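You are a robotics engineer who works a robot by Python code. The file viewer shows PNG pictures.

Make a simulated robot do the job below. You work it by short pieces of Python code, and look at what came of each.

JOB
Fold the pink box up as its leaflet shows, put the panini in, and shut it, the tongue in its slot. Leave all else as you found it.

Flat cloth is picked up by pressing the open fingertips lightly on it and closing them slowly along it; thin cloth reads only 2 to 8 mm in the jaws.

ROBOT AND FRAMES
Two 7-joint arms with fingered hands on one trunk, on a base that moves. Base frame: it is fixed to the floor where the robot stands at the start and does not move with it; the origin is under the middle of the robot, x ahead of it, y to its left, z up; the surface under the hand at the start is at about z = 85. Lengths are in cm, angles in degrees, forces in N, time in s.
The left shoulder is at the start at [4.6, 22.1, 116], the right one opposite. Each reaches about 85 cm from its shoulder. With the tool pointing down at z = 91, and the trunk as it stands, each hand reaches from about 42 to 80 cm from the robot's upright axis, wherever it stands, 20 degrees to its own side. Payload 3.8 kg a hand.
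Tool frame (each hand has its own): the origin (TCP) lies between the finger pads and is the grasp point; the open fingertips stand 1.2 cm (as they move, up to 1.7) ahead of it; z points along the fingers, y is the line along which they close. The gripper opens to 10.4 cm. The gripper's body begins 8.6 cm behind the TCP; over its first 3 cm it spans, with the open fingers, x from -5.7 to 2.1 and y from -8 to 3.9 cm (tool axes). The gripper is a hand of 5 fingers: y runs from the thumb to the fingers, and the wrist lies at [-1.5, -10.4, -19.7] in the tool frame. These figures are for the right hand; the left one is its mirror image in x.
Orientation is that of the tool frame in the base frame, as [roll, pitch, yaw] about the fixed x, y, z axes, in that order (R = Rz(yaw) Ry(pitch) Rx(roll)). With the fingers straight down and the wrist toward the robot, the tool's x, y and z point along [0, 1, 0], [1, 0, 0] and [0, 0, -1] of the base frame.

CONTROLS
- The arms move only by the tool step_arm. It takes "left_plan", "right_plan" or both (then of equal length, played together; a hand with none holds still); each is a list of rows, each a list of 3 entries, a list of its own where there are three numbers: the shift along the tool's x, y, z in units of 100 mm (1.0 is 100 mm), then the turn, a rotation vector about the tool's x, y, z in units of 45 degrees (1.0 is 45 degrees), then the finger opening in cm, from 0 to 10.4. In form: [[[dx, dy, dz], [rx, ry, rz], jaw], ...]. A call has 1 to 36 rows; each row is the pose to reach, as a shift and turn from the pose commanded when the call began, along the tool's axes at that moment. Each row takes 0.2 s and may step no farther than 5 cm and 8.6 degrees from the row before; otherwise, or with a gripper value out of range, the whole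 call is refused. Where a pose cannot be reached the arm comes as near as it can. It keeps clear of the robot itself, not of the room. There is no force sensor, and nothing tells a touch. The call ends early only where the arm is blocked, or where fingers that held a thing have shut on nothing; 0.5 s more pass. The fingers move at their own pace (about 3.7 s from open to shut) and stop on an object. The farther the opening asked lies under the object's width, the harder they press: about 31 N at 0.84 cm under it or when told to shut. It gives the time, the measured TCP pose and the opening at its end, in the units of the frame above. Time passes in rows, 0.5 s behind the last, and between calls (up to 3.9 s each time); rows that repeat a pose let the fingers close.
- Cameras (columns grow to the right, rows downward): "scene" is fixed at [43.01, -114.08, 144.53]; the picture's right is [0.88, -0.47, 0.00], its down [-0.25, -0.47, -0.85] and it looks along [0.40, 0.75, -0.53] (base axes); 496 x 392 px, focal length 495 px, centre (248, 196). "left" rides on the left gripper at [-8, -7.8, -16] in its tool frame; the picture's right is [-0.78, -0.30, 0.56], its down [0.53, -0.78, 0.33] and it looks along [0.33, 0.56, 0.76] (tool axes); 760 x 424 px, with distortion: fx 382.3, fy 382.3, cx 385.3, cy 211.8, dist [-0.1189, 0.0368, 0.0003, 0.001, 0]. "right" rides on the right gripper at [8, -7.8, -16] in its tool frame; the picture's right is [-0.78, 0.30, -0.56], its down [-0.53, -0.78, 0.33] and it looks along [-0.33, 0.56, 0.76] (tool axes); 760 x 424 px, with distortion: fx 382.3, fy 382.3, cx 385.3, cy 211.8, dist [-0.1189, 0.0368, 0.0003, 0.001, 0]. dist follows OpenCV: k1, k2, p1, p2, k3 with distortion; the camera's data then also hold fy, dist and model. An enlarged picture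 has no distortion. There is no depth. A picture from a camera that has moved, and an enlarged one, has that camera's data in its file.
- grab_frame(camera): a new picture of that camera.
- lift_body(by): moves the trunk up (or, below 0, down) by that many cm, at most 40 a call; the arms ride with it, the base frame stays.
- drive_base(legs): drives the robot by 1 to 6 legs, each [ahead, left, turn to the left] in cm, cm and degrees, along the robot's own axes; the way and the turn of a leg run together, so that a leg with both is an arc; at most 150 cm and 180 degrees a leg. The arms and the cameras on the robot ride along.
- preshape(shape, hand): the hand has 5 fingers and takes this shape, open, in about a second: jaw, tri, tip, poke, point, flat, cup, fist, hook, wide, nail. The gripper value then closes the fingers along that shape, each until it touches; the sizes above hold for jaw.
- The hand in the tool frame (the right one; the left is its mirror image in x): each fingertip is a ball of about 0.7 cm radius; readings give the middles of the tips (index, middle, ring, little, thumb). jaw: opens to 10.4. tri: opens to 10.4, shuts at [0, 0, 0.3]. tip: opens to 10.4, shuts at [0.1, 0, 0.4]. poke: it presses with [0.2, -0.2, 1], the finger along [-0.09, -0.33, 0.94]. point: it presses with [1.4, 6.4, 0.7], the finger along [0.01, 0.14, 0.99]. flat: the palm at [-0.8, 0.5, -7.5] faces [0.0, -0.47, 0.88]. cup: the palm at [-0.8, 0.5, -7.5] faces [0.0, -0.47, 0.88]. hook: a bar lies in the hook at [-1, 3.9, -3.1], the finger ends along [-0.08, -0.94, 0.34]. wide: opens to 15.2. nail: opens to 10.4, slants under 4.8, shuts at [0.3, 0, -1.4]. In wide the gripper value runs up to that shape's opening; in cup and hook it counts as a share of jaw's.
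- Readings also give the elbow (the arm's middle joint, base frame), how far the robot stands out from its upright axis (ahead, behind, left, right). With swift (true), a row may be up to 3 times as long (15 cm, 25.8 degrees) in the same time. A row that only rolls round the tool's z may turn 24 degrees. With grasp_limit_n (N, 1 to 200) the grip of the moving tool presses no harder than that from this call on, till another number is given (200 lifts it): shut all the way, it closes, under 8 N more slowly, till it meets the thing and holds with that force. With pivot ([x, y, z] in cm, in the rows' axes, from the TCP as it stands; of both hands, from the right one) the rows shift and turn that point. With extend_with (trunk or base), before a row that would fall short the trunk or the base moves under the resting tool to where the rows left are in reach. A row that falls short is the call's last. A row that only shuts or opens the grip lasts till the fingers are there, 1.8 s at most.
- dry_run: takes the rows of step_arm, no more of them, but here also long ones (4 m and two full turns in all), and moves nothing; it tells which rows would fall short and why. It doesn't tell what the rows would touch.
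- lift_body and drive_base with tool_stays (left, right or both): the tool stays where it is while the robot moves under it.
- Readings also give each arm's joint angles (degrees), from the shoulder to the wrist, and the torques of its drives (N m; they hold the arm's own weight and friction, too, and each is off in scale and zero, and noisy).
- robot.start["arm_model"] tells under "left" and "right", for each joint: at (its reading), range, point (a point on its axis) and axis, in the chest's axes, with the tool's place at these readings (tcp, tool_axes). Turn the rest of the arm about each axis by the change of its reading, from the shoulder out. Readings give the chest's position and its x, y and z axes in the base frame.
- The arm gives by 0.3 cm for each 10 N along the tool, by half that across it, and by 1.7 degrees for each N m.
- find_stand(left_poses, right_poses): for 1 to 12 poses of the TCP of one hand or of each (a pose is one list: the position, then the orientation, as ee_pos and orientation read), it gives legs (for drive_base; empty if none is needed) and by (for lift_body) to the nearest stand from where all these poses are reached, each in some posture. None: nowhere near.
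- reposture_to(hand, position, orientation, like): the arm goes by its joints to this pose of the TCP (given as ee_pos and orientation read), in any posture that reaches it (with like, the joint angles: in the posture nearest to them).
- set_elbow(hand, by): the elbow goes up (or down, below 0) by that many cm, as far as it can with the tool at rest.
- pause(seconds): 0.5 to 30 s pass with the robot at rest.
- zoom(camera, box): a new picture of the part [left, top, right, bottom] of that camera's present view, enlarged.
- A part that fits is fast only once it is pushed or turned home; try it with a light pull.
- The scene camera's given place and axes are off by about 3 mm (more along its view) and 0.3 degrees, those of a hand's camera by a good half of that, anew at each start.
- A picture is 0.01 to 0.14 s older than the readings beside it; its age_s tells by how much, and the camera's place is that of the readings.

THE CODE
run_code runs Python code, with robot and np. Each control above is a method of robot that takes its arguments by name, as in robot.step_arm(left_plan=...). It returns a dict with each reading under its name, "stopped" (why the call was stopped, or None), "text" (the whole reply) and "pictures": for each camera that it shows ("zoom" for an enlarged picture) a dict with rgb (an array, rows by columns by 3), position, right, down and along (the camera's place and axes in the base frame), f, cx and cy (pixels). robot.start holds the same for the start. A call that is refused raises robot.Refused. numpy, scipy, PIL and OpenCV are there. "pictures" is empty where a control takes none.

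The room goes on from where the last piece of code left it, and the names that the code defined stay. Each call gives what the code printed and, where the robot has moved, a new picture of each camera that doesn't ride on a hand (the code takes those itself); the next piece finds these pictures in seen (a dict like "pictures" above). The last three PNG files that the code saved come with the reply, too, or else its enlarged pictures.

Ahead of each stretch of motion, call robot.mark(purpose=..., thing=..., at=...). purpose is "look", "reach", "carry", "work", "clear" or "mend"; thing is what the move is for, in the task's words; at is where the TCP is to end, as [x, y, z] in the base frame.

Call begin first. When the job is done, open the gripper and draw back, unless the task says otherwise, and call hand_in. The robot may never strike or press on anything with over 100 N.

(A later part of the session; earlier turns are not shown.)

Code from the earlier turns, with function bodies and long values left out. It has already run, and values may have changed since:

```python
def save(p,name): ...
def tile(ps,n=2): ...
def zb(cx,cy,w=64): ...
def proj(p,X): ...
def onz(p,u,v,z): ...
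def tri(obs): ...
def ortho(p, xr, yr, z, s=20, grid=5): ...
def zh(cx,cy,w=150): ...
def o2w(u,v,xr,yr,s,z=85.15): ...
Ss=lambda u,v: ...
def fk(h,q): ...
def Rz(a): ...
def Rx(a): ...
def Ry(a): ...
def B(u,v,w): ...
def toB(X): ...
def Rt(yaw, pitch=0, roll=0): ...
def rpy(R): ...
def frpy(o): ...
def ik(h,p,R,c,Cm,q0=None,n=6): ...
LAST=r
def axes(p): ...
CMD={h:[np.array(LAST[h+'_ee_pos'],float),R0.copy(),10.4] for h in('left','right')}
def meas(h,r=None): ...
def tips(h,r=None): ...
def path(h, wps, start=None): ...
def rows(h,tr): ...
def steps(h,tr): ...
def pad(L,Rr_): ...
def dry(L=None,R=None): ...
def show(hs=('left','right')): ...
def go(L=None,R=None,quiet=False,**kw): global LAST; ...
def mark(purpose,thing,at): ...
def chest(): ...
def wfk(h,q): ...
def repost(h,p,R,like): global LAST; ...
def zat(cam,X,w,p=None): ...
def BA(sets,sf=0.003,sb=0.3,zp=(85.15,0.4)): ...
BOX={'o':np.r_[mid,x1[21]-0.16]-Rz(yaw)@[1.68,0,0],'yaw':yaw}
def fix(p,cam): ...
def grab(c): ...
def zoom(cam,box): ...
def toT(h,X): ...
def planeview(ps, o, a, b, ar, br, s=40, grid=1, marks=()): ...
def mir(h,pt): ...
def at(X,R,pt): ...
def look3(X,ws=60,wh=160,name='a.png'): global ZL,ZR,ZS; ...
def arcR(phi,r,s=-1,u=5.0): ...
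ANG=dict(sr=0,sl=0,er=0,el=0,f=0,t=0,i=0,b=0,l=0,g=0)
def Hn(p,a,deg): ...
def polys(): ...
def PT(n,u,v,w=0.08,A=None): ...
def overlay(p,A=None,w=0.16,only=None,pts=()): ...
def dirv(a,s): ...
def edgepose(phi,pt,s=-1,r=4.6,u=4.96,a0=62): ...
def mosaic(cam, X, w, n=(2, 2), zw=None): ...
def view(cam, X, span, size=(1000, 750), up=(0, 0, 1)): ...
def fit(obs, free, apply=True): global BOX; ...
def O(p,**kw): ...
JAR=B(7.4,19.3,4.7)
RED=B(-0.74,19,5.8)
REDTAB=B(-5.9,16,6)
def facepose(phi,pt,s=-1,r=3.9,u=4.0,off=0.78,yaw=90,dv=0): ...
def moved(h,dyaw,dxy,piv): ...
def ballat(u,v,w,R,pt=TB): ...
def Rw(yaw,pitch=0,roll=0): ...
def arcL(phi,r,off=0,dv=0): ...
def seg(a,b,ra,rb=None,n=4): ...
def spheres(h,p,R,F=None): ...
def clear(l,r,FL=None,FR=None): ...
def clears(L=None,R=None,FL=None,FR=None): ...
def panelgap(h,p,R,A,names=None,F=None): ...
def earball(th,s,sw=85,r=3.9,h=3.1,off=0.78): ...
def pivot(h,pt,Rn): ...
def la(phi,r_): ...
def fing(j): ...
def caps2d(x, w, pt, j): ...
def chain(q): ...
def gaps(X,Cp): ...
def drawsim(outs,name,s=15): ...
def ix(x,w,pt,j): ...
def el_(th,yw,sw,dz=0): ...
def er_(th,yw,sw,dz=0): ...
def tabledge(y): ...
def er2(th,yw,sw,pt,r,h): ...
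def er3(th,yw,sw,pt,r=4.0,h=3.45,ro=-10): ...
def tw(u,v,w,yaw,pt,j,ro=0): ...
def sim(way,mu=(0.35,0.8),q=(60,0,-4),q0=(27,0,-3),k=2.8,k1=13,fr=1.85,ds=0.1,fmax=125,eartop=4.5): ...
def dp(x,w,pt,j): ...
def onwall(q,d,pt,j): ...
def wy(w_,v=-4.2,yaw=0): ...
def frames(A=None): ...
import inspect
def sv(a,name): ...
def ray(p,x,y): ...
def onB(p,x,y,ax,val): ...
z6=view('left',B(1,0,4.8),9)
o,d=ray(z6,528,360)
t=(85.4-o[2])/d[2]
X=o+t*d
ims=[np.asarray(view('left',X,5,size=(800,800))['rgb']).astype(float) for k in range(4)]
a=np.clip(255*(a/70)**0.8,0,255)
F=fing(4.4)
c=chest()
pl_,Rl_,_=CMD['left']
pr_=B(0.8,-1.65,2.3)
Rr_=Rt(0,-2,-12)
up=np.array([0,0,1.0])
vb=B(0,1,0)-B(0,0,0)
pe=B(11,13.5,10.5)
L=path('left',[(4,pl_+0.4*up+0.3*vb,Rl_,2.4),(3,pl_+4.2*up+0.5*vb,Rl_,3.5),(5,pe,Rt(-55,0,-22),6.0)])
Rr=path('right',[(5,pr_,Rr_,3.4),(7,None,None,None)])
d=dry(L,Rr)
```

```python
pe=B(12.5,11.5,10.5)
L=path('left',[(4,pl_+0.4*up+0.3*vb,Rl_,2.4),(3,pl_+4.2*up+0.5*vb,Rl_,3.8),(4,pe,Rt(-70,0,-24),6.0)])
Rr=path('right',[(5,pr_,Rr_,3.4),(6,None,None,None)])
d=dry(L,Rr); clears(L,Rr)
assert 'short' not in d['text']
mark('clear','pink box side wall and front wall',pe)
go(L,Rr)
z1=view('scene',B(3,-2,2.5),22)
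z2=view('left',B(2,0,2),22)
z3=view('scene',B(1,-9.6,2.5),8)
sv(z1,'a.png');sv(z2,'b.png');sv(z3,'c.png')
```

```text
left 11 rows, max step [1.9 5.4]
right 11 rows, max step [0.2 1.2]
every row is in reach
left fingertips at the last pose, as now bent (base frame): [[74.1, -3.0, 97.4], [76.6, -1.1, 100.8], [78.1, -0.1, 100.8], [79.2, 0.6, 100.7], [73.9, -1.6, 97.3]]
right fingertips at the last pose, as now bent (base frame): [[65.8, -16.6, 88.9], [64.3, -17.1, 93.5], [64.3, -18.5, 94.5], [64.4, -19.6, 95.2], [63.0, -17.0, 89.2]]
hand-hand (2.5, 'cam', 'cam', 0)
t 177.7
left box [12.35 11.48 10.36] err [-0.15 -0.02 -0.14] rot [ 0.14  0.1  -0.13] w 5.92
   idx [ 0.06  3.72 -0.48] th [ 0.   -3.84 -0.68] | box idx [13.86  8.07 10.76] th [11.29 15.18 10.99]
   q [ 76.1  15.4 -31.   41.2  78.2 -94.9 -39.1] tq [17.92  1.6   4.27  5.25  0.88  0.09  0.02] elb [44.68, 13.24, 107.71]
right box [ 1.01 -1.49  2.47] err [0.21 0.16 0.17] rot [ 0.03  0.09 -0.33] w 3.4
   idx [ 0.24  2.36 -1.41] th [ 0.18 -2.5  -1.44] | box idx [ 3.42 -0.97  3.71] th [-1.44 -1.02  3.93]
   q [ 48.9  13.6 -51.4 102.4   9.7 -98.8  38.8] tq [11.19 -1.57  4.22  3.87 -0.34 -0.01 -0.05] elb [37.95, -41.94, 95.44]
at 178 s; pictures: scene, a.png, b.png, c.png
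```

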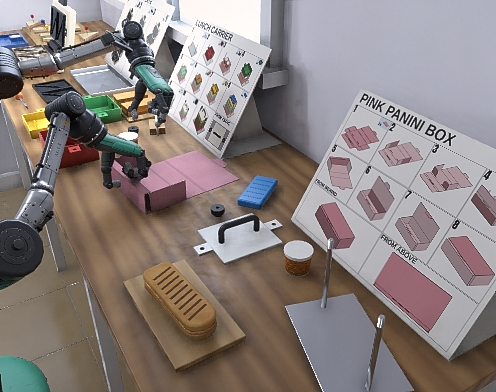

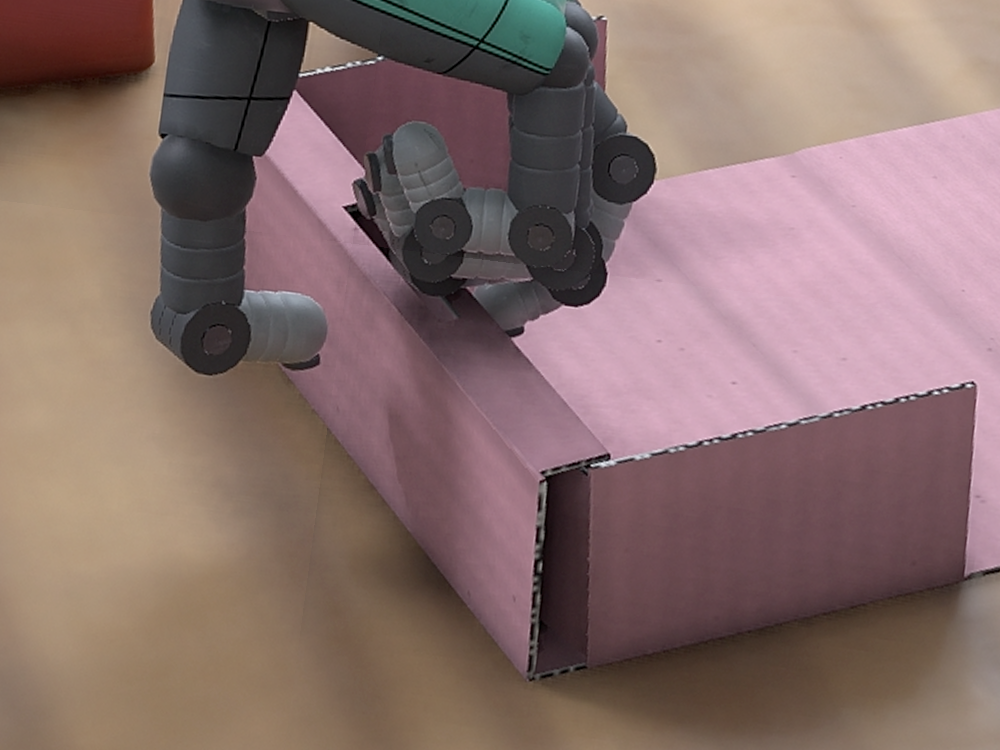

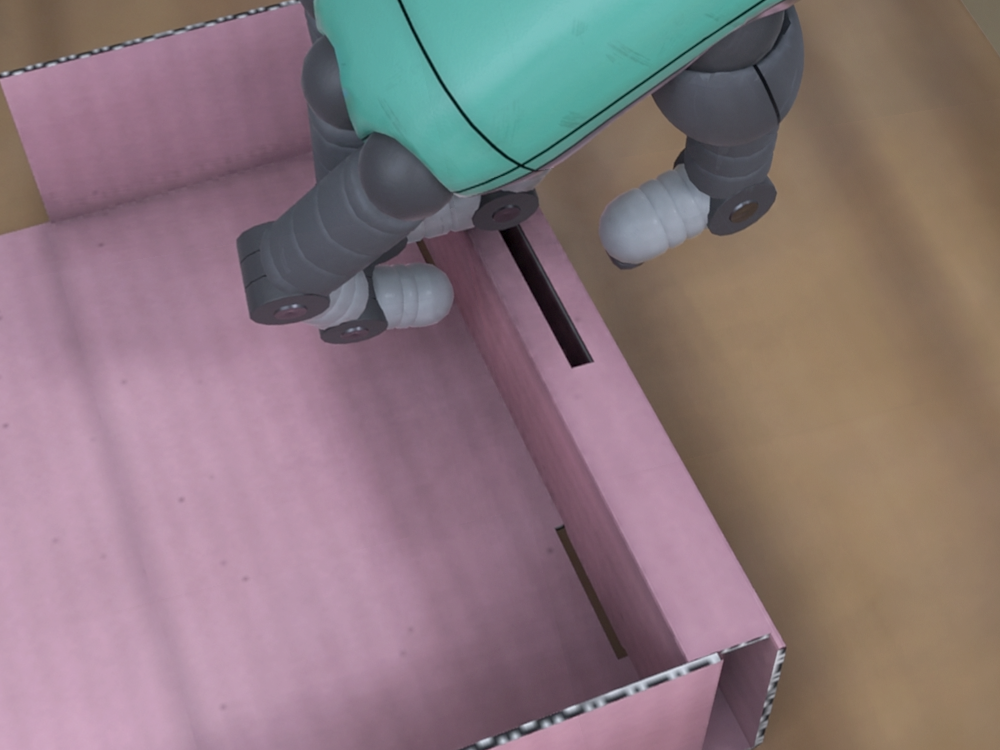

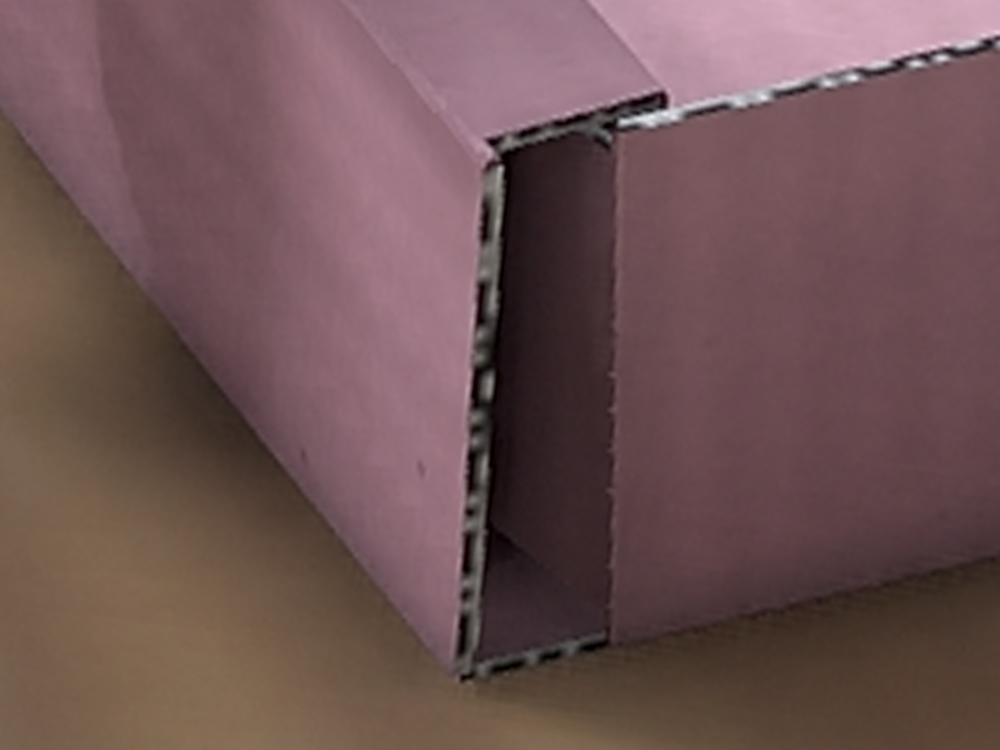

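```python
o,d=ray(z2,595,590); X=o+d*(85.4-o[2])/d[2]
z4=view('left',X,6); a=np.clip(np.asarray(z4['rgb']).astype(float)*1.7,0,255); sv(a,'a.png')
ps=view('scene',B(12,0,2),36); sv(ps,'b.png')
zl=zoom('scene',[290,85,496,270]) if False else view('scene',np.array([103,-62,100.]),52)
sv(zl,'c.png')
```

```text
at 178 s; pictures: a.png, b.png, c.png
```

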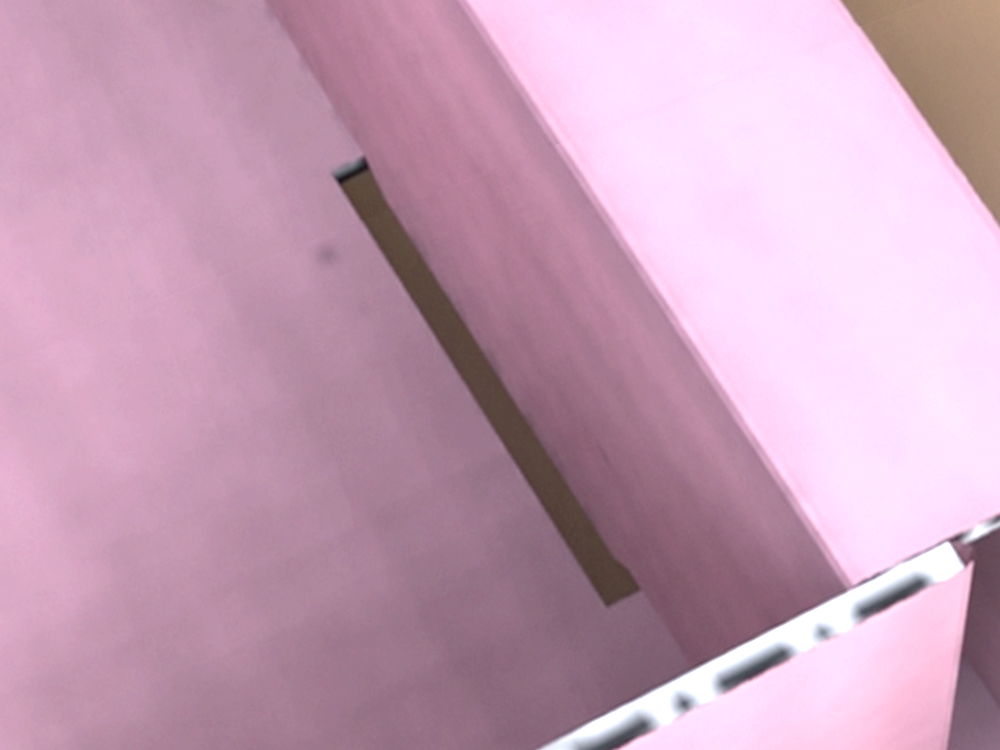

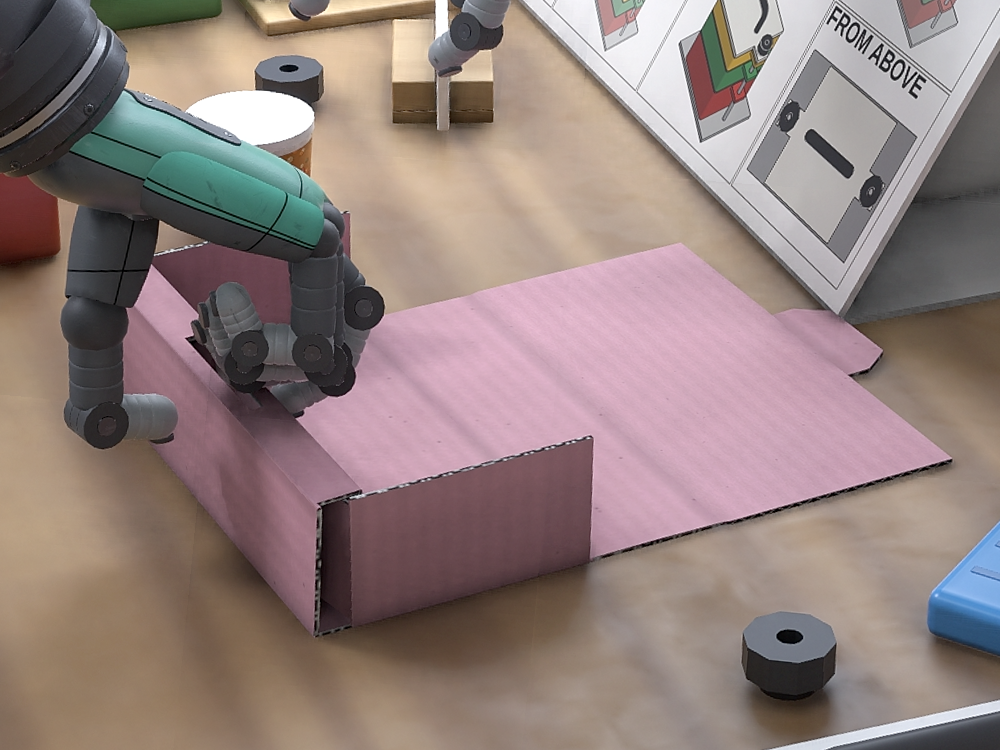

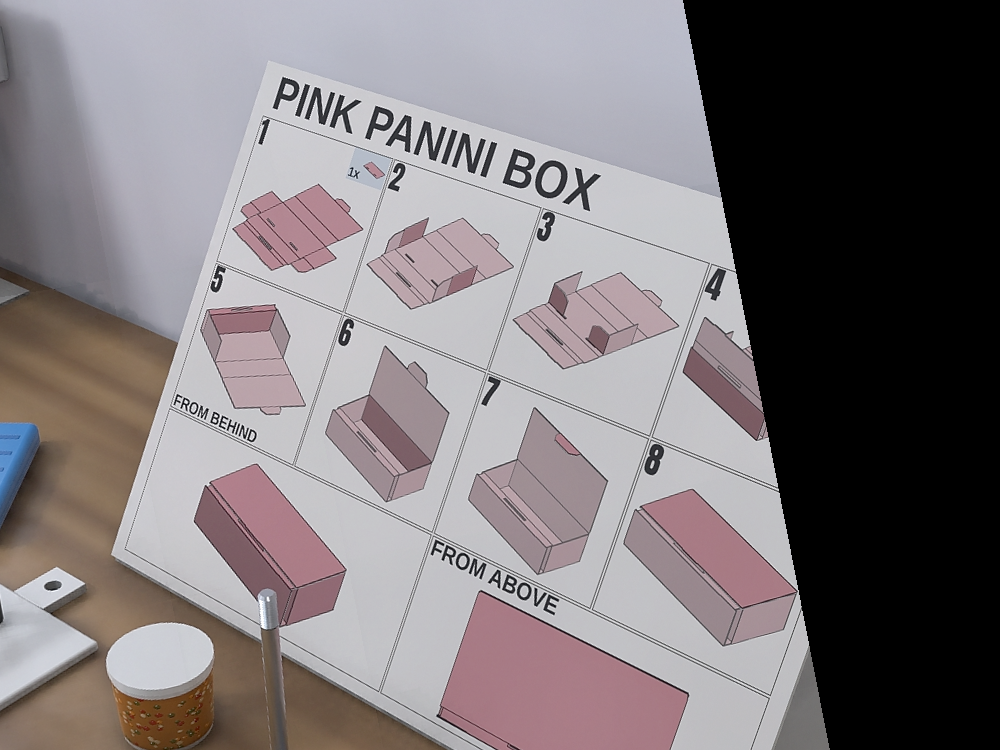

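```python
obs=[(ps,'base',(0,-9.64,0.0),(316,636)),(ps,'sr',(10.32,-14.4,0.08),(592,436)),(ps,'sr',(1.48,-14.4,0.08),(351,497)),(ps,'sl',(10.32,14.4,0.08),(349,211)),(ps,'f',(-4.64,-9.64,0.08),(319,505))]
obs+=O(ps,ll=(682,243),lr=(951,457),tbl=(774,314),tbr=(849,374),ttl=(829,309),ttr=(883,351))
fit(obs,['x','y','yaw','f','sr','sl'])
zp=view('scene',np.array([61,-56,88.]),26); sv(zp,'a.png')
sc=grab('scene')
o_=ortho(sc,(44,100),(-72,12),85.31,12); sv(o_,'b.png')
show()
```

```text
delta {'x': 0.19, 'y': -0.36, 'yaw': 1.46, 'f': 1.53, 'sr': -0.97, 'sl': 2.0} res [0.13 0.06 0.01 0.06 0.17 0.08 0.05 0.09 0.09 0.16 0.05]
[ 63.47 -16.25  85.31] 9.42 {'sr': 88.4, 'sl': 92.0, 'er': 88.0, 'el': 88.0, 'f': 95.1, 't': 90.0, 'i': 90.0, 'b': 0.0, 'l': 0.0, 'g': 0.0, 'px': 0.0, 'rl': 0.0}
left box [12.51 11.55 10.36] err [-0.15 -0.02 -0.14] rot [ 0.14  0.1  -0.13] w 5.92
   idx [ 0.06  3.72 -0.48] th [ 0.   -3.84 -0.68] | box idx [13.94  8.1  10.76] th [11.55 15.27 10.99]
   q [ 76.1  15.4 -31.   41.2  78.2 -94.9 -39.1] tq [17.92  1.6   4.27  5.25  0.88  0.09  0.02] elb [44.68, 13.24, 107.71]
right box [ 0.85 -1.14  2.47] err [0.22 0.15 0.17] rot [ 0.03  0.09 -0.33] w 3.4
   idx [ 0.24  2.36 -1.41] th [ 0.18 -2.5  -1.44] | box idx [ 3.27 -0.68  3.71] th [-1.59 -0.6   3.93]
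   q [ 48.9  13.6 -51.4 102.4   9.7 -98.8  38.8] tq [11.19 -1.57  4.22  3.87 -0.34 -0.01 -0.05] elb [37.95, -41.94, 95.44]
at 178 s; pictures: a.png, b.png
```

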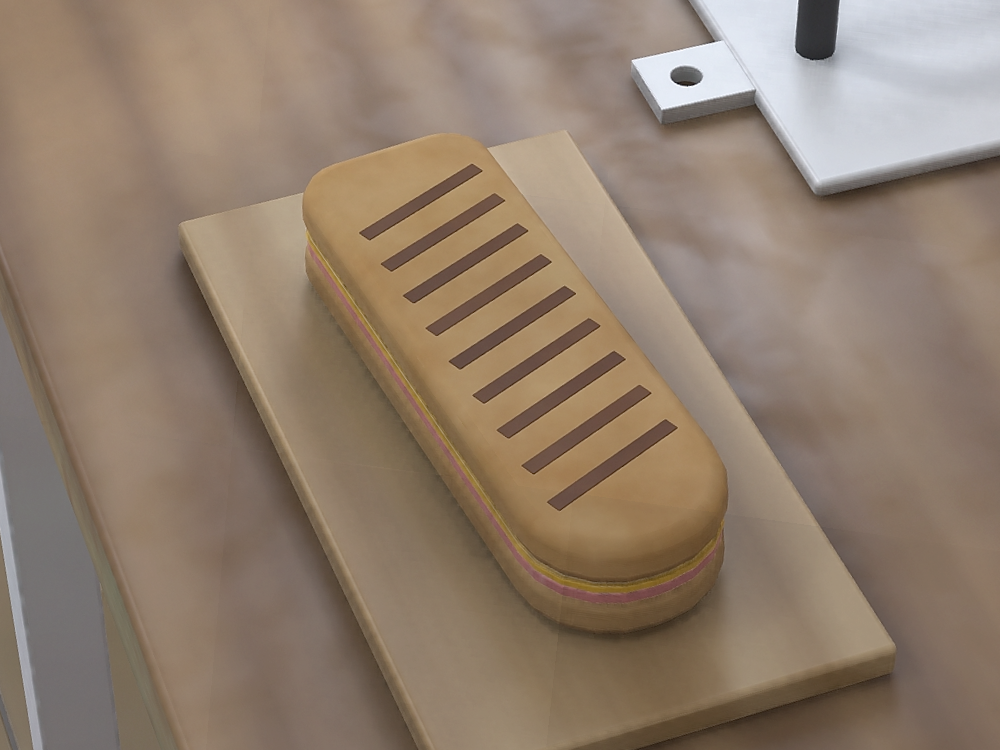

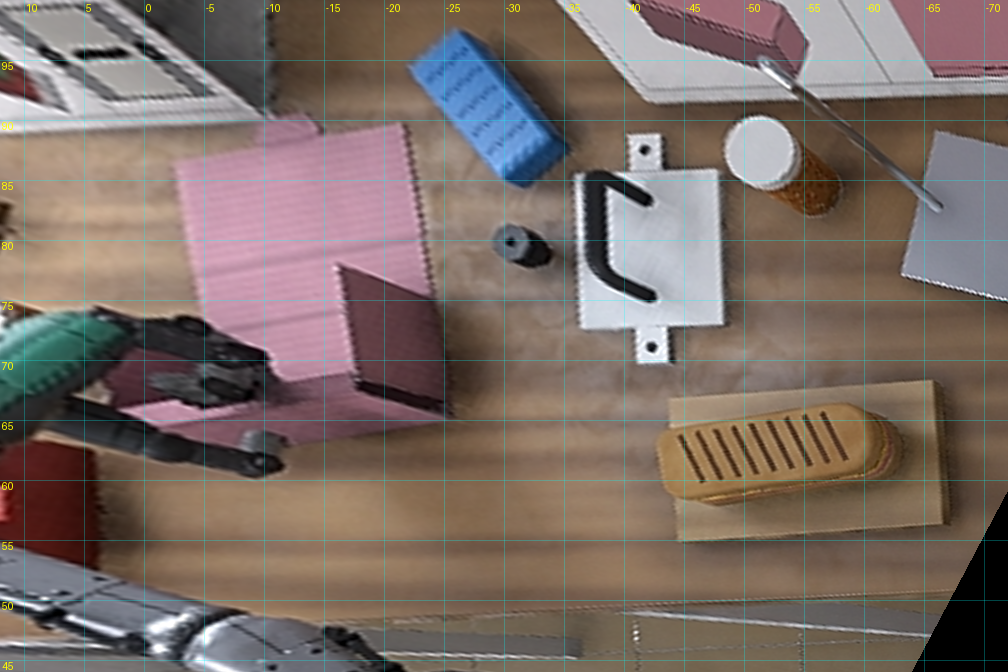

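```python
from scipy.spatial.transform import Rotation as Rot
def Rv(deg):   # pitch about box v axis; + raises the far side
    vb=B(0,1,0)-B(0,0,0); return Rot.from_rotvec(-np.radians(deg)*vb).as_matrix()
OLD=dict(o=BOX['o'].copy(),yaw=BOX['yaw'])
gb=np.array([0.85,-1.3,2.3])     # grip TCP in box frame
p0=B(*gb); R0=Rt(0,-2,-12)
NEW=dict(o=np.array([55.5,-21.5,85.31]),yaw=8.0)
def hold(o,yaw,th,dz=0):
    sv_=dict(BOX); BOX['o']=np.array(o); BOX['yaw']=yaw
    M=Rv(th); p=B(0,0,0)+M@(B(*gb)-B(0,0,0))+np.array([0,0,dz]); R=M@Rt(0,-2,-12)
    BOX.update(sv_); return p,R
wps=[(5,p0,R0,0.8)]
N=10
for k in range(1,N+1):
    s=k/N; e=s*s*(3-2*s); st=np.clip((s-0.25)/0.75,0,1); th=28*st*st*(3-2*st)
    p,R=hold(OLD['o']+(NEW['o']-OLD['o'])*e,OLD['yaw']+(NEW['yaw']-OLD['yaw'])*e,th,-0.08*st)
    wps.append((1,p,R,0.8))
Rr=path('right',wps)
BOX.update(NEW)
def jidx(j,h='left'): return np.array([-0.6 if h=='left' else 0.6,j/2+0.7,0.6])
Rl=Rt(0,-15,-70); pl1=B(20.4,12.6,8.6)-Rl@jidx(7.5)
BOX.update(OLD)
print(pl1, CMD['left'][0])
L=path('left',[(15,pl1,Rl,7.5)])
d=dry(L,Rr); clears(L,Rr)
print(min((p+R@np.array(x))[2] for p,R,j in L for x in [(5.8,6,-2),(5.8,3,-13),(5.8,-4,-13),(0,-6.7,1),(3,6.7,1)]))
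```

```text
[69.45 -5.68 93.7 ] [74.07 -2.77 95.81]
left 15 rows, max step [0.5 5.8]
right 15 rows, max step [ 1.6 15.2]
every row is in reach
left fingertips at the last pose, as now bent (base frame): [[73.0, -5.0, 93.5], [68.7, -0.8, 93.5], [68.3, 0.1, 91.9], [68.1, 0.9, 90.9], [65.5, -5.2, 94.0]]
right fingertips at the last pose, as now bent (base frame): [[56.8, -21.5, 89.7], [52.8, -22.1, 91.7], [52.3, -23.3, 92.9], [52.0, -24.1, 93.9], [52.4, -22.8, 87.8]]
hand-hand (10.0, 'index', 'palm', 5)
87.7950452493892
at 178 s; pictures: scene
```

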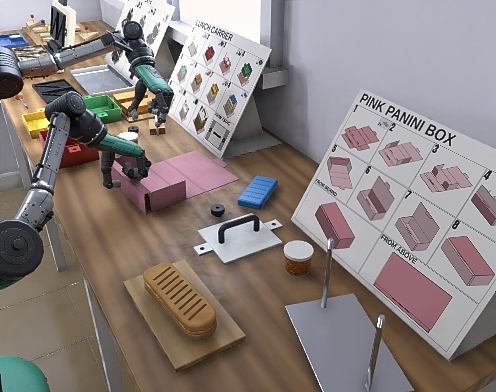

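```python
prev=CMD['right'][1]
for p_,R_,j_ in Rr:
    print(p_.round(2), np.degrees(Rot.from_matrix(R_@prev.T).as_rotvec()).round(1), round(j_,2)); prev=R_
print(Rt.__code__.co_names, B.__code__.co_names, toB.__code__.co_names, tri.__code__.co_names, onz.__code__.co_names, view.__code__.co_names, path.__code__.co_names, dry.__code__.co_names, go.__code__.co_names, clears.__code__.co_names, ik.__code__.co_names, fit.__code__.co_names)
print(JAR,RED,REDTAB)
```

```text
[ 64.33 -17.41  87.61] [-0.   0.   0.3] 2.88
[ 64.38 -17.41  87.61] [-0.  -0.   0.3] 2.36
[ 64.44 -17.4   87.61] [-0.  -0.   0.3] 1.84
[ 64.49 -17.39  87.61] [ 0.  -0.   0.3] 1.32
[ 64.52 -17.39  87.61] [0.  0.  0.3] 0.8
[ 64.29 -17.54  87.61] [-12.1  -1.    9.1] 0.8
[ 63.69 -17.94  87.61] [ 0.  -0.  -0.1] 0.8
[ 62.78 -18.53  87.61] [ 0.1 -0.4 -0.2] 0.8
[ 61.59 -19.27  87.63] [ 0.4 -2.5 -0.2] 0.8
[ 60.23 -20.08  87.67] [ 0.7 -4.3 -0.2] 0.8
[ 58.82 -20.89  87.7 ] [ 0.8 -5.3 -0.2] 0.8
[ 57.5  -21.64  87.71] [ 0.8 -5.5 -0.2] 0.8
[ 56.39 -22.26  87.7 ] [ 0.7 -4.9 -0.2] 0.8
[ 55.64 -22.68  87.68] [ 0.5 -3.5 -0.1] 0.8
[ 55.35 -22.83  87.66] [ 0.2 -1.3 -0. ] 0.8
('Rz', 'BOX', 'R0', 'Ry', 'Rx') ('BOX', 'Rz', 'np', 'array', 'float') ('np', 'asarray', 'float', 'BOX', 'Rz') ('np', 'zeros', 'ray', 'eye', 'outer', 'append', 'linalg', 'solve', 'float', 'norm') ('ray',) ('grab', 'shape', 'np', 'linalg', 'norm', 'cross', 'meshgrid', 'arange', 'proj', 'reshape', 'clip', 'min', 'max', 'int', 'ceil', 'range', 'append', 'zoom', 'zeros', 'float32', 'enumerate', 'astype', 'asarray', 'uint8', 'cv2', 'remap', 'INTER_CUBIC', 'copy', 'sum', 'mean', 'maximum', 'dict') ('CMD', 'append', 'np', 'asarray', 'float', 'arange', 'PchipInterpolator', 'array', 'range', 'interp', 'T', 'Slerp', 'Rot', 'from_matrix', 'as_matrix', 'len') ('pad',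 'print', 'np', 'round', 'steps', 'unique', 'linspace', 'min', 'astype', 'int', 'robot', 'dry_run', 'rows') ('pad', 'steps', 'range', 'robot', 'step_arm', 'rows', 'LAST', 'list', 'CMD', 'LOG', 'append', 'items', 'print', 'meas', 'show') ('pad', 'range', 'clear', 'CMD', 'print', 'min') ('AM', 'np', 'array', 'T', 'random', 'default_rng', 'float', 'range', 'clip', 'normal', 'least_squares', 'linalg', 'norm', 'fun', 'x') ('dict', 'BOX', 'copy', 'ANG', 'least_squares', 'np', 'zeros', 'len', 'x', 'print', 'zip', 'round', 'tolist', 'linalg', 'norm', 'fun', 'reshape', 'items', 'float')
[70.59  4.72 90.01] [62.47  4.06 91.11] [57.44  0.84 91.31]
at 178 s; pictures: none, as the robot has not moved
```

```python
R0=np.array([[0,1,0],[1,0,0],[0,0,-1.0]])
import types
def names(co):
    s=set(co.co_names)
    for c_ in co.co_consts:
        if isinstance(c_,types.CodeType): s|=names(c_)
    return s
G=globals(); used=set()
for k_,v_ in list(G.items()):
    if isinstance(v_,types.FunctionType) and v_.__globals__ is G: used|=names(v_.__code__)
print(sorted(n for n in used if n in G and not callable(G[n]) and not isinstance(G[n],types.ModuleType)))
wps=[(5,B(*gb),Rt(0,-2,-12),0.8)]
TH=33
for k in range(1,12):
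    s=k/11; e=s*s*(3-2*s); st=np.clip((s-0.22)/0.78,0,1); th=TH*st*st*(3-2*st)
    p,R=hold(OLD['o']+(NEW['o']-OLD['o'])*e,OLD['yaw']+(NEW['yaw']-OLD['yaw'])*e,th,-0.08*st)
    wps.append((1,p,R,0.8))
Rr=path('right',wps)
BOX.update(NEW)
Rl=Rt(0,-8,-64); pl1=B(19.6,12.6,10.3)-Rl@jidx(7.5)
BOX.update(OLD)
L=path('left',[(6,CMD['left'][0]+np.array([-0.5,-0.5,1.0]),Rt(-45,-3,-40),7.5),(10,pl1,Rl,7.5)])
d=dry(L,Rr); clears(L,Rr)
HB=np.array([(x,y,z) for x in (5.5,) for (y,z) in [(5,-2),(5,-5),(3.5,-8),(1,-11),(-2,-13),(-5,-15),(-10,-19)]]+[(3.5,5,0.7),(0.7,-5,0.7)])
def jargap(L):
    g=99
    for p,R,j in L:
        P=p+HB@R.T
        dr=np.maximum(np.hypot(P[:,0]-JAR[0],P[:,1]-JAR[1])-2.7,0); dz=np.maximum(P[:,2]-JAR[2],0)
        g=min(g,np.hypot(dr,dz).min())
    return g
print(pl1,jargap(L))
```

```text
['AM', 'ANG', 'BODY', 'BOX', 'CAL', 'CMD', 'GEO', 'IB', 'KP', 'LAST', 'LEN', 'LOG', 'NAIL', 'R0', 'SS', 'TB', 'TBl', 'ZL', 'ZR', 'ZS', 'dvl', 'dvr', 'gb', 'r_', 'robot', 'x']
left 16 rows, max step [0.7 4.9]
right 16 rows, max step [1.5 5.7]
every row is in reach
left fingertips at the last pose, as now bent (base frame): [[72.3, -5.0, 95.6], [68.2, -0.9, 97.0], [67.8, 0.5, 95.8], [67.6, 1.6, 95.1], [64.8, -5.1, 96.1]]
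right fingertips at the last pose, as now bent (base frame): [[56.5, -22.2, 90.0], [52.4, -23.2, 91.5], [51.7, -24.7, 92.3], [51.3, -25.7, 93.0], [52.2, -22.7, 87.6]]
hand-hand (11.0, 'index', 'palm', 0)
[68.69 -5.56 95.6 ] 3.0096890121528665
at 178 s; pictures: scene
```

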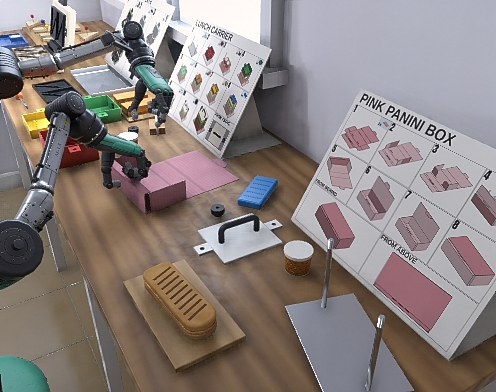

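```python
mark('reach','lid of the pink box',pl1)
r=robot.preshape(shape='jaw',hand='left'); LAST=r; CMD['left'][2]=10.4
print(r['left_shape'],r['left_gripper_width'],r['left_ee_pos'],r['stopped'])
L=path('left',[(6,CMD['left'][0]+np.array([-0.5,-0.5,1.0]),Rt(-45,-3,-40),9.0),(10,pl1,Rl,7.5)])
mark('carry','pink box, drawn nearer and tipped to lift its lid',Rr[-1][0])
go(L,Rr,grasp_limit_n=20,quiet=True)
BOX.update(NEW); BOX['o']=NEW['o'].copy()
show()
ps=view('scene',B(12,0,7),40); pl=grab('left'); pr=grab('right')
sv(ps,'a.png'); sv(np.vstack([pl['rgb'],pr['rgb']]),'b.png'); print(LAST['left_fingertips'])
```

```text
jaw 9.6 [73.89, -2.7, 95.76] None
left box [15.22 14.03 10.47] err [-0.06  0.07  0.18] rot [-0.04  0.12  0.16] w 7.84
   idx [-0.66  4.51  0.43] th [-0.04 -4.55  0.23] | box idx [19.63 12.79 10.61] th [10.68 14.38 10.67]
   q [ 25.5  27.3 -10.1 103.5  69.6 -57.6  40. ] tq [10.78  3.06  3.88  5.67  0.77  0.37 -0.03] elb [28.29, 19.93, 92.04]
right box [-0.42 -1.32  2.3 ] err [ 0.12 -0.02 -0.01] rot [ 0.21  0.16 -0.37] w 1.29
   idx [ 0.76  1.37 -1.39] th [ 0.12 -1.48 -1.43] | box idx [ 0.14 -0.3   4.04] th [-2.39 -0.91  2.72]
   q [ 26.7  40.3 -64.6 136.1 -31.2 -84.5  62.2] tq [ 8.22  1.48  4.8   5.73 -1.4   0.35  0.24] elb [26.36, -53.84, 93.53]
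[[-0.66, 4.51, 0.43], [1.1, 4.65, 0.4], [2.63, 4.57, -0.01], [4.18, 4.32, -1.28], [-0.04, -4.55, 0.23]]
at 183 s; pictures: scene, a.png, b.png
```

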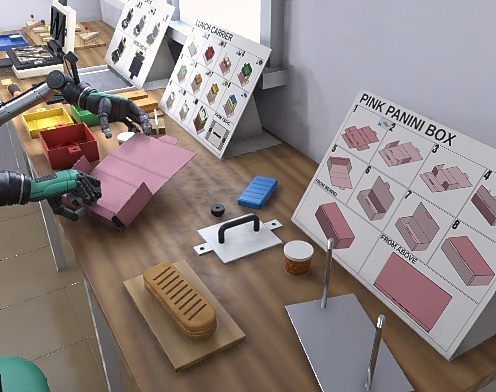

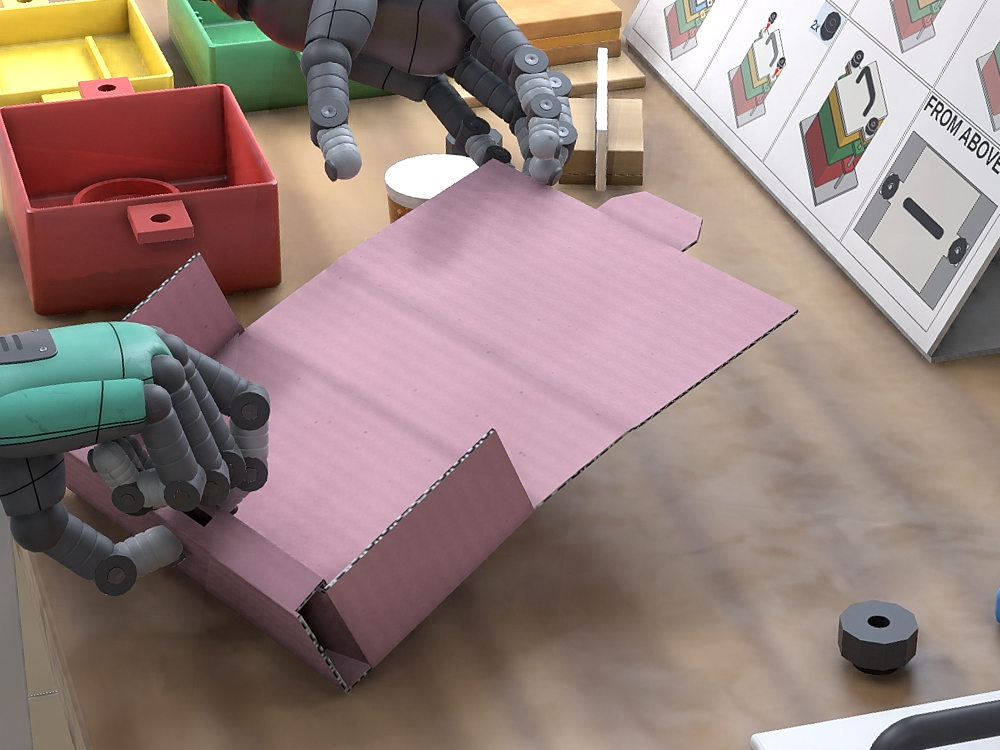

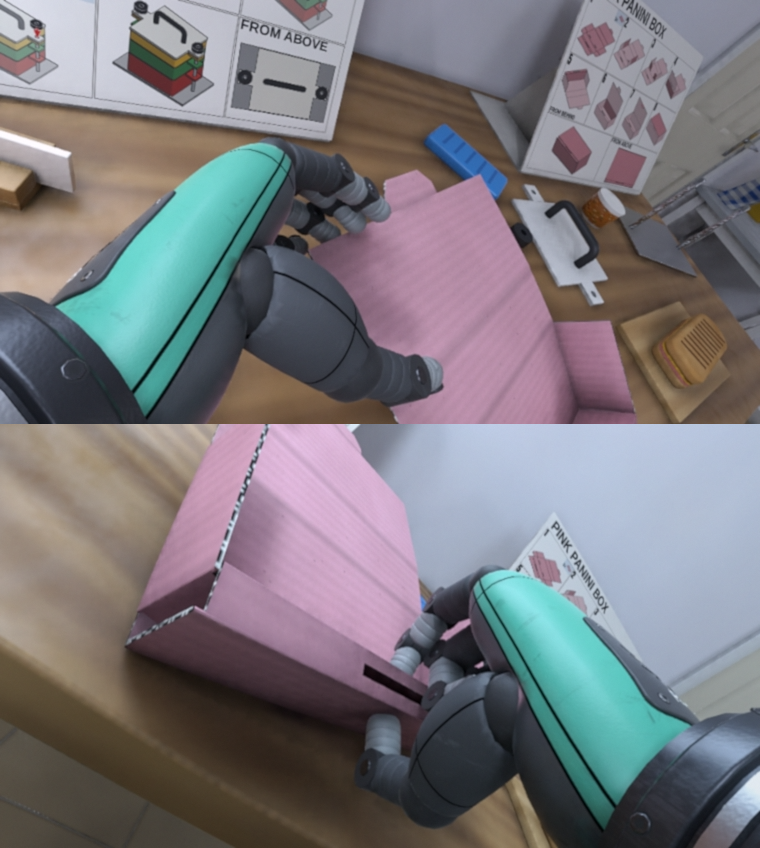

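```python
obs=[(ps,'base',(0,-9.64,0.0),(347,690)),(ps,'sr',(10.32,-14.4,0.08),(493,430)),(ps,'sr',(1.48,-14.4,0.08),(326,589)),(ps,'sl',(10.32,14.4,0.08),(199,253)),(ps,'f',(-4.64,-9.64,0.08),(300,614)),(ps,'base',(10.37,-9.62,0.1),(535,508)),(ps,'base',(10.37,9.6,0.16),(243,330))]
obs+=O(ps,ll=(492,159),lr=(797,310),tbl=(598,208),tbr=(681,251),ttl=(645,191),ttr=(702,219))
ANG['px']=10; print(toB(PT('base',10,0,0,ANG))); ANG['px']=0
ANG['rl']=10; print(toB(PT('base',10,5,0,ANG))); ANG['rl']=0
```

```text
[10.01  0.    0.07]
[10.    5.07  0.79]
at 183 s; pictures: none, as the robot has not moved
```

```python
PT0=PT
ANG['th']=0.0
def PT(n,u,v,w=0.08,A=None):
    A=ANG if A is None else A
    X=PT0(n,u,v,w,A); o_=B(0,0,0)
    return o_+Rv(A.get('th',0))@(X-o_)
ANG['th']=28
fit(obs,['x','y','yaw','th','b','l','f'])
for u_ in (10.42,15.3,20,22.5,24.96): print(u_, toB(PT('l' if u_>15 else 'b',u_,9.65,0)).round(2))
sv(overlay(ps),'a.png'); sv(np.vstack([overlay(pl),overlay(pr)]),'b.png'); show()
```

```text
delta {'x': -0.9, 'y': 0.05, 'yaw': 17.66, 'th': -2.39, 'b': -8.57, 'l': -2.32, 'f': -2.85} res [0.18 0.13 0.05 0.13 0.04 0.07 0.06 0.07 0.09 0.14 0.05 0.03 0.04]
[ 54.6  -21.45  85.31] 25.66 {'sr': 88.4, 'sl': 92.0, 'er': 88.0, 'el': 88.0, 'f': 92.3, 't': 90.0, 'i': 90.0, 'b': -8.6, 'l': -2.3, 'g': 0.0, 'px': 0.0, 'rl': 0.0, 'th': 25.6}
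10.42 [9.39 9.65 4.5 ]
15.3 [14.05  9.65  5.93]
20 [18.59  9.65  7.12]
22.5 [21.01  9.65  7.76]
24.96 [23.39  9.65  8.38]
left box [19.55  8.31 10.47] err [-0.03  0.09  0.18] rot [-0.04  0.12  0.16] w 7.84
   idx [-0.66  4.51  0.43] th [-0.04 -4.55  0.23] | box idx [23.37  5.8  10.61] th [15.33 10.02 10.67]
   q [ 25.5  27.3 -10.1 103.5  69.6 -57.6  40. ] tq [10.78  3.06  3.88  5.67  0.77  0.37 -0.03] elb [28.29, 19.93, 92.04]
right box [-0.01 -1.57  2.3 ] err [ 0.11 -0.06 -0.01] rot [ 0.21  0.16 -0.37] w 1.29
   idx [ 0.76  1.37 -1.39] th [ 0.12 -1.48 -1.43] | box idx [ 0.84 -0.76  4.04] th [-1.77 -0.58  2.72]
   q [ 26.7  40.3 -64.6 136.1 -31.2 -84.5  62.2] tq [ 8.22  1.48  4.8   5.73 -1.4   0.35  0.24] elb [26.36, -53.84, 93.53]
at 183 s; pictures: a.png, b.png
```

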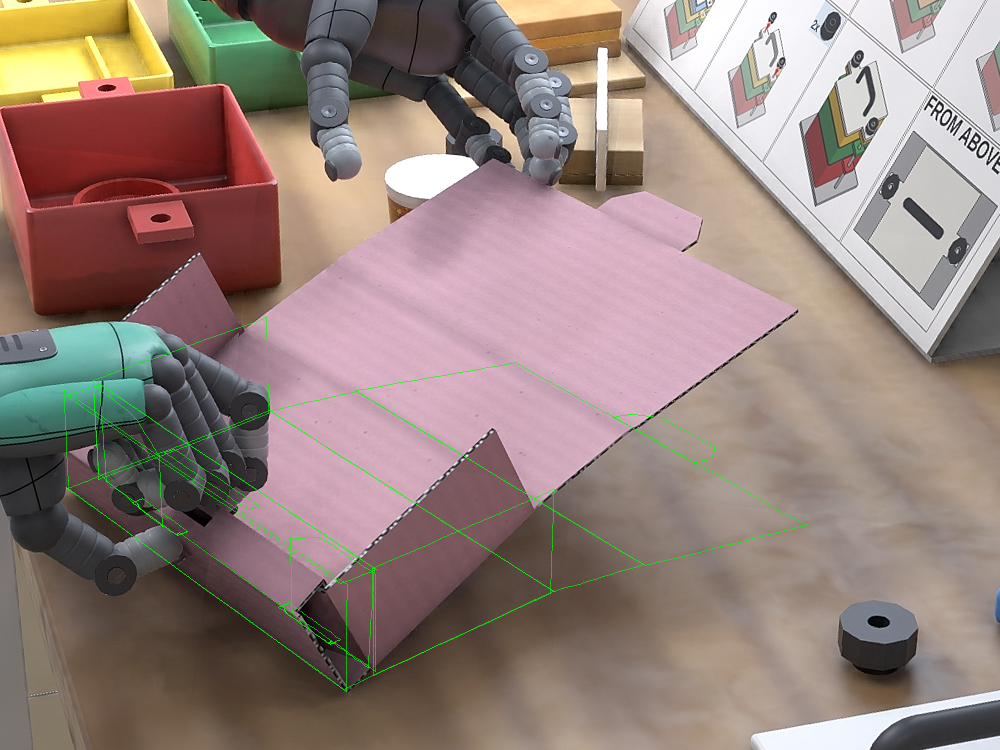

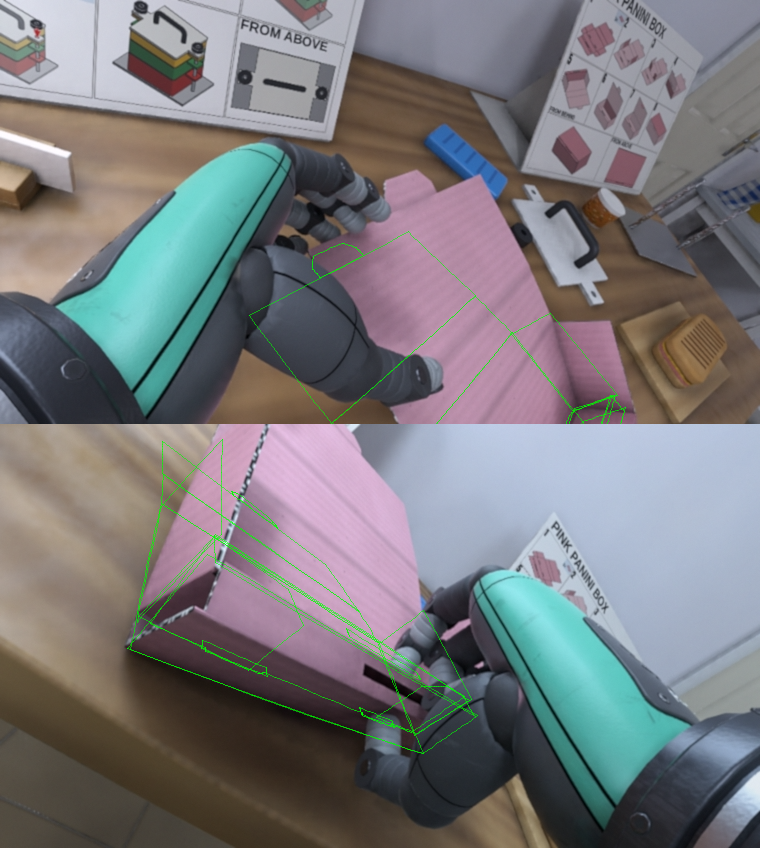

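```python
ub=B(1,0,0)-B(0,0,0); vb=B(0,1,0)-B(0,0,0)
pl2=CMD['left'][0]+2.0*ub+1.6*vb
L=path('left',[(3,pl2,None,None),(5,None,None,None)])
p,R,j=CMD['right']; piv=B(0,-0.7,0)
M=Rot.from_euler('z',-16,degrees=True).as_matrix()
pn=piv+M@(p-piv)+np.array([0.8,-0.3,0]); Rn=M@R
Rr=path('right',[(2,None,None,None),(6,pn,Rn,j)])
d=dry(L,Rr); clears(L,Rr); print(jargap(L))
assert 'short' not in d['text']
mark('mend','pink box, turned back straight',pn)
go(L,Rr)
ps=view('scene',B(12,-3,7),40); pl=grab('left'); pr=grab('right')
sv(ps,'a.png'); sv(np.vstack([pl['rgb'],pr['rgb']]),'b.png')
```

```text
left 8 rows, max step [1. 0.]
right 8 rows, max step [0.1 2.7]
every row is in reach
left fingertips at the last pose, as now bent (base frame): [[74.1, -3.8, 95.7], [74.3, -3.1, 94.1], [74.1, -2.0, 92.9], [73.7, -0.2, 92.1], [65.1, -3.6, 95.7]]
right fingertips at the last pose, as now bent (base frame): [[56.3, -22.7, 89.5], [52.6, -22.3, 92.5], [51.7, -23.7, 93.4], [51.0, -24.7, 93.9], [53.8, -22.4, 87.9]]
hand-hand (18.3, 'thumb', 'index', 0)
2.822237862876896
t 185.1
left box [21.48  9.94 10.4 ] err [-0.1   0.11  0.11] rot [0.06 0.32 0.13] w 7.71
   idx [-0.62  4.39  0.39] th [-0.04 -4.55  0.23] | box idx [25.21  7.51 10.52] th [17.27 11.65 10.6 ]
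   q [ 27.   28.3  -8.5  99.6  73.3 -58.8  36.1] tq [11.49  3.64  4.7   5.95  0.64  0.78  0.01] elb [28.83, 20.55, 92.39]
right box [ 0.11 -2.08  2.38] err [-0.14 -0.02  0.07] rot [0.18 0.04 0.02] w 1.29
   idx [ 0.59  1.44 -1.42] th [ 0.72 -1.45 -1.37] | box idx [ 1.08 -1.7   4.21] th [-0.87 -0.23  2.66]
   q [  27.5   27.9  -65.   128.6  -39.1 -100.3   63.2] tq [ 7.49 -1.15  3.76  5.62 -1.06  0.35 -0.02] elb [27.85, -48.43, 90.98]
at 185 s; pictures: scene, a.png, b.png
```

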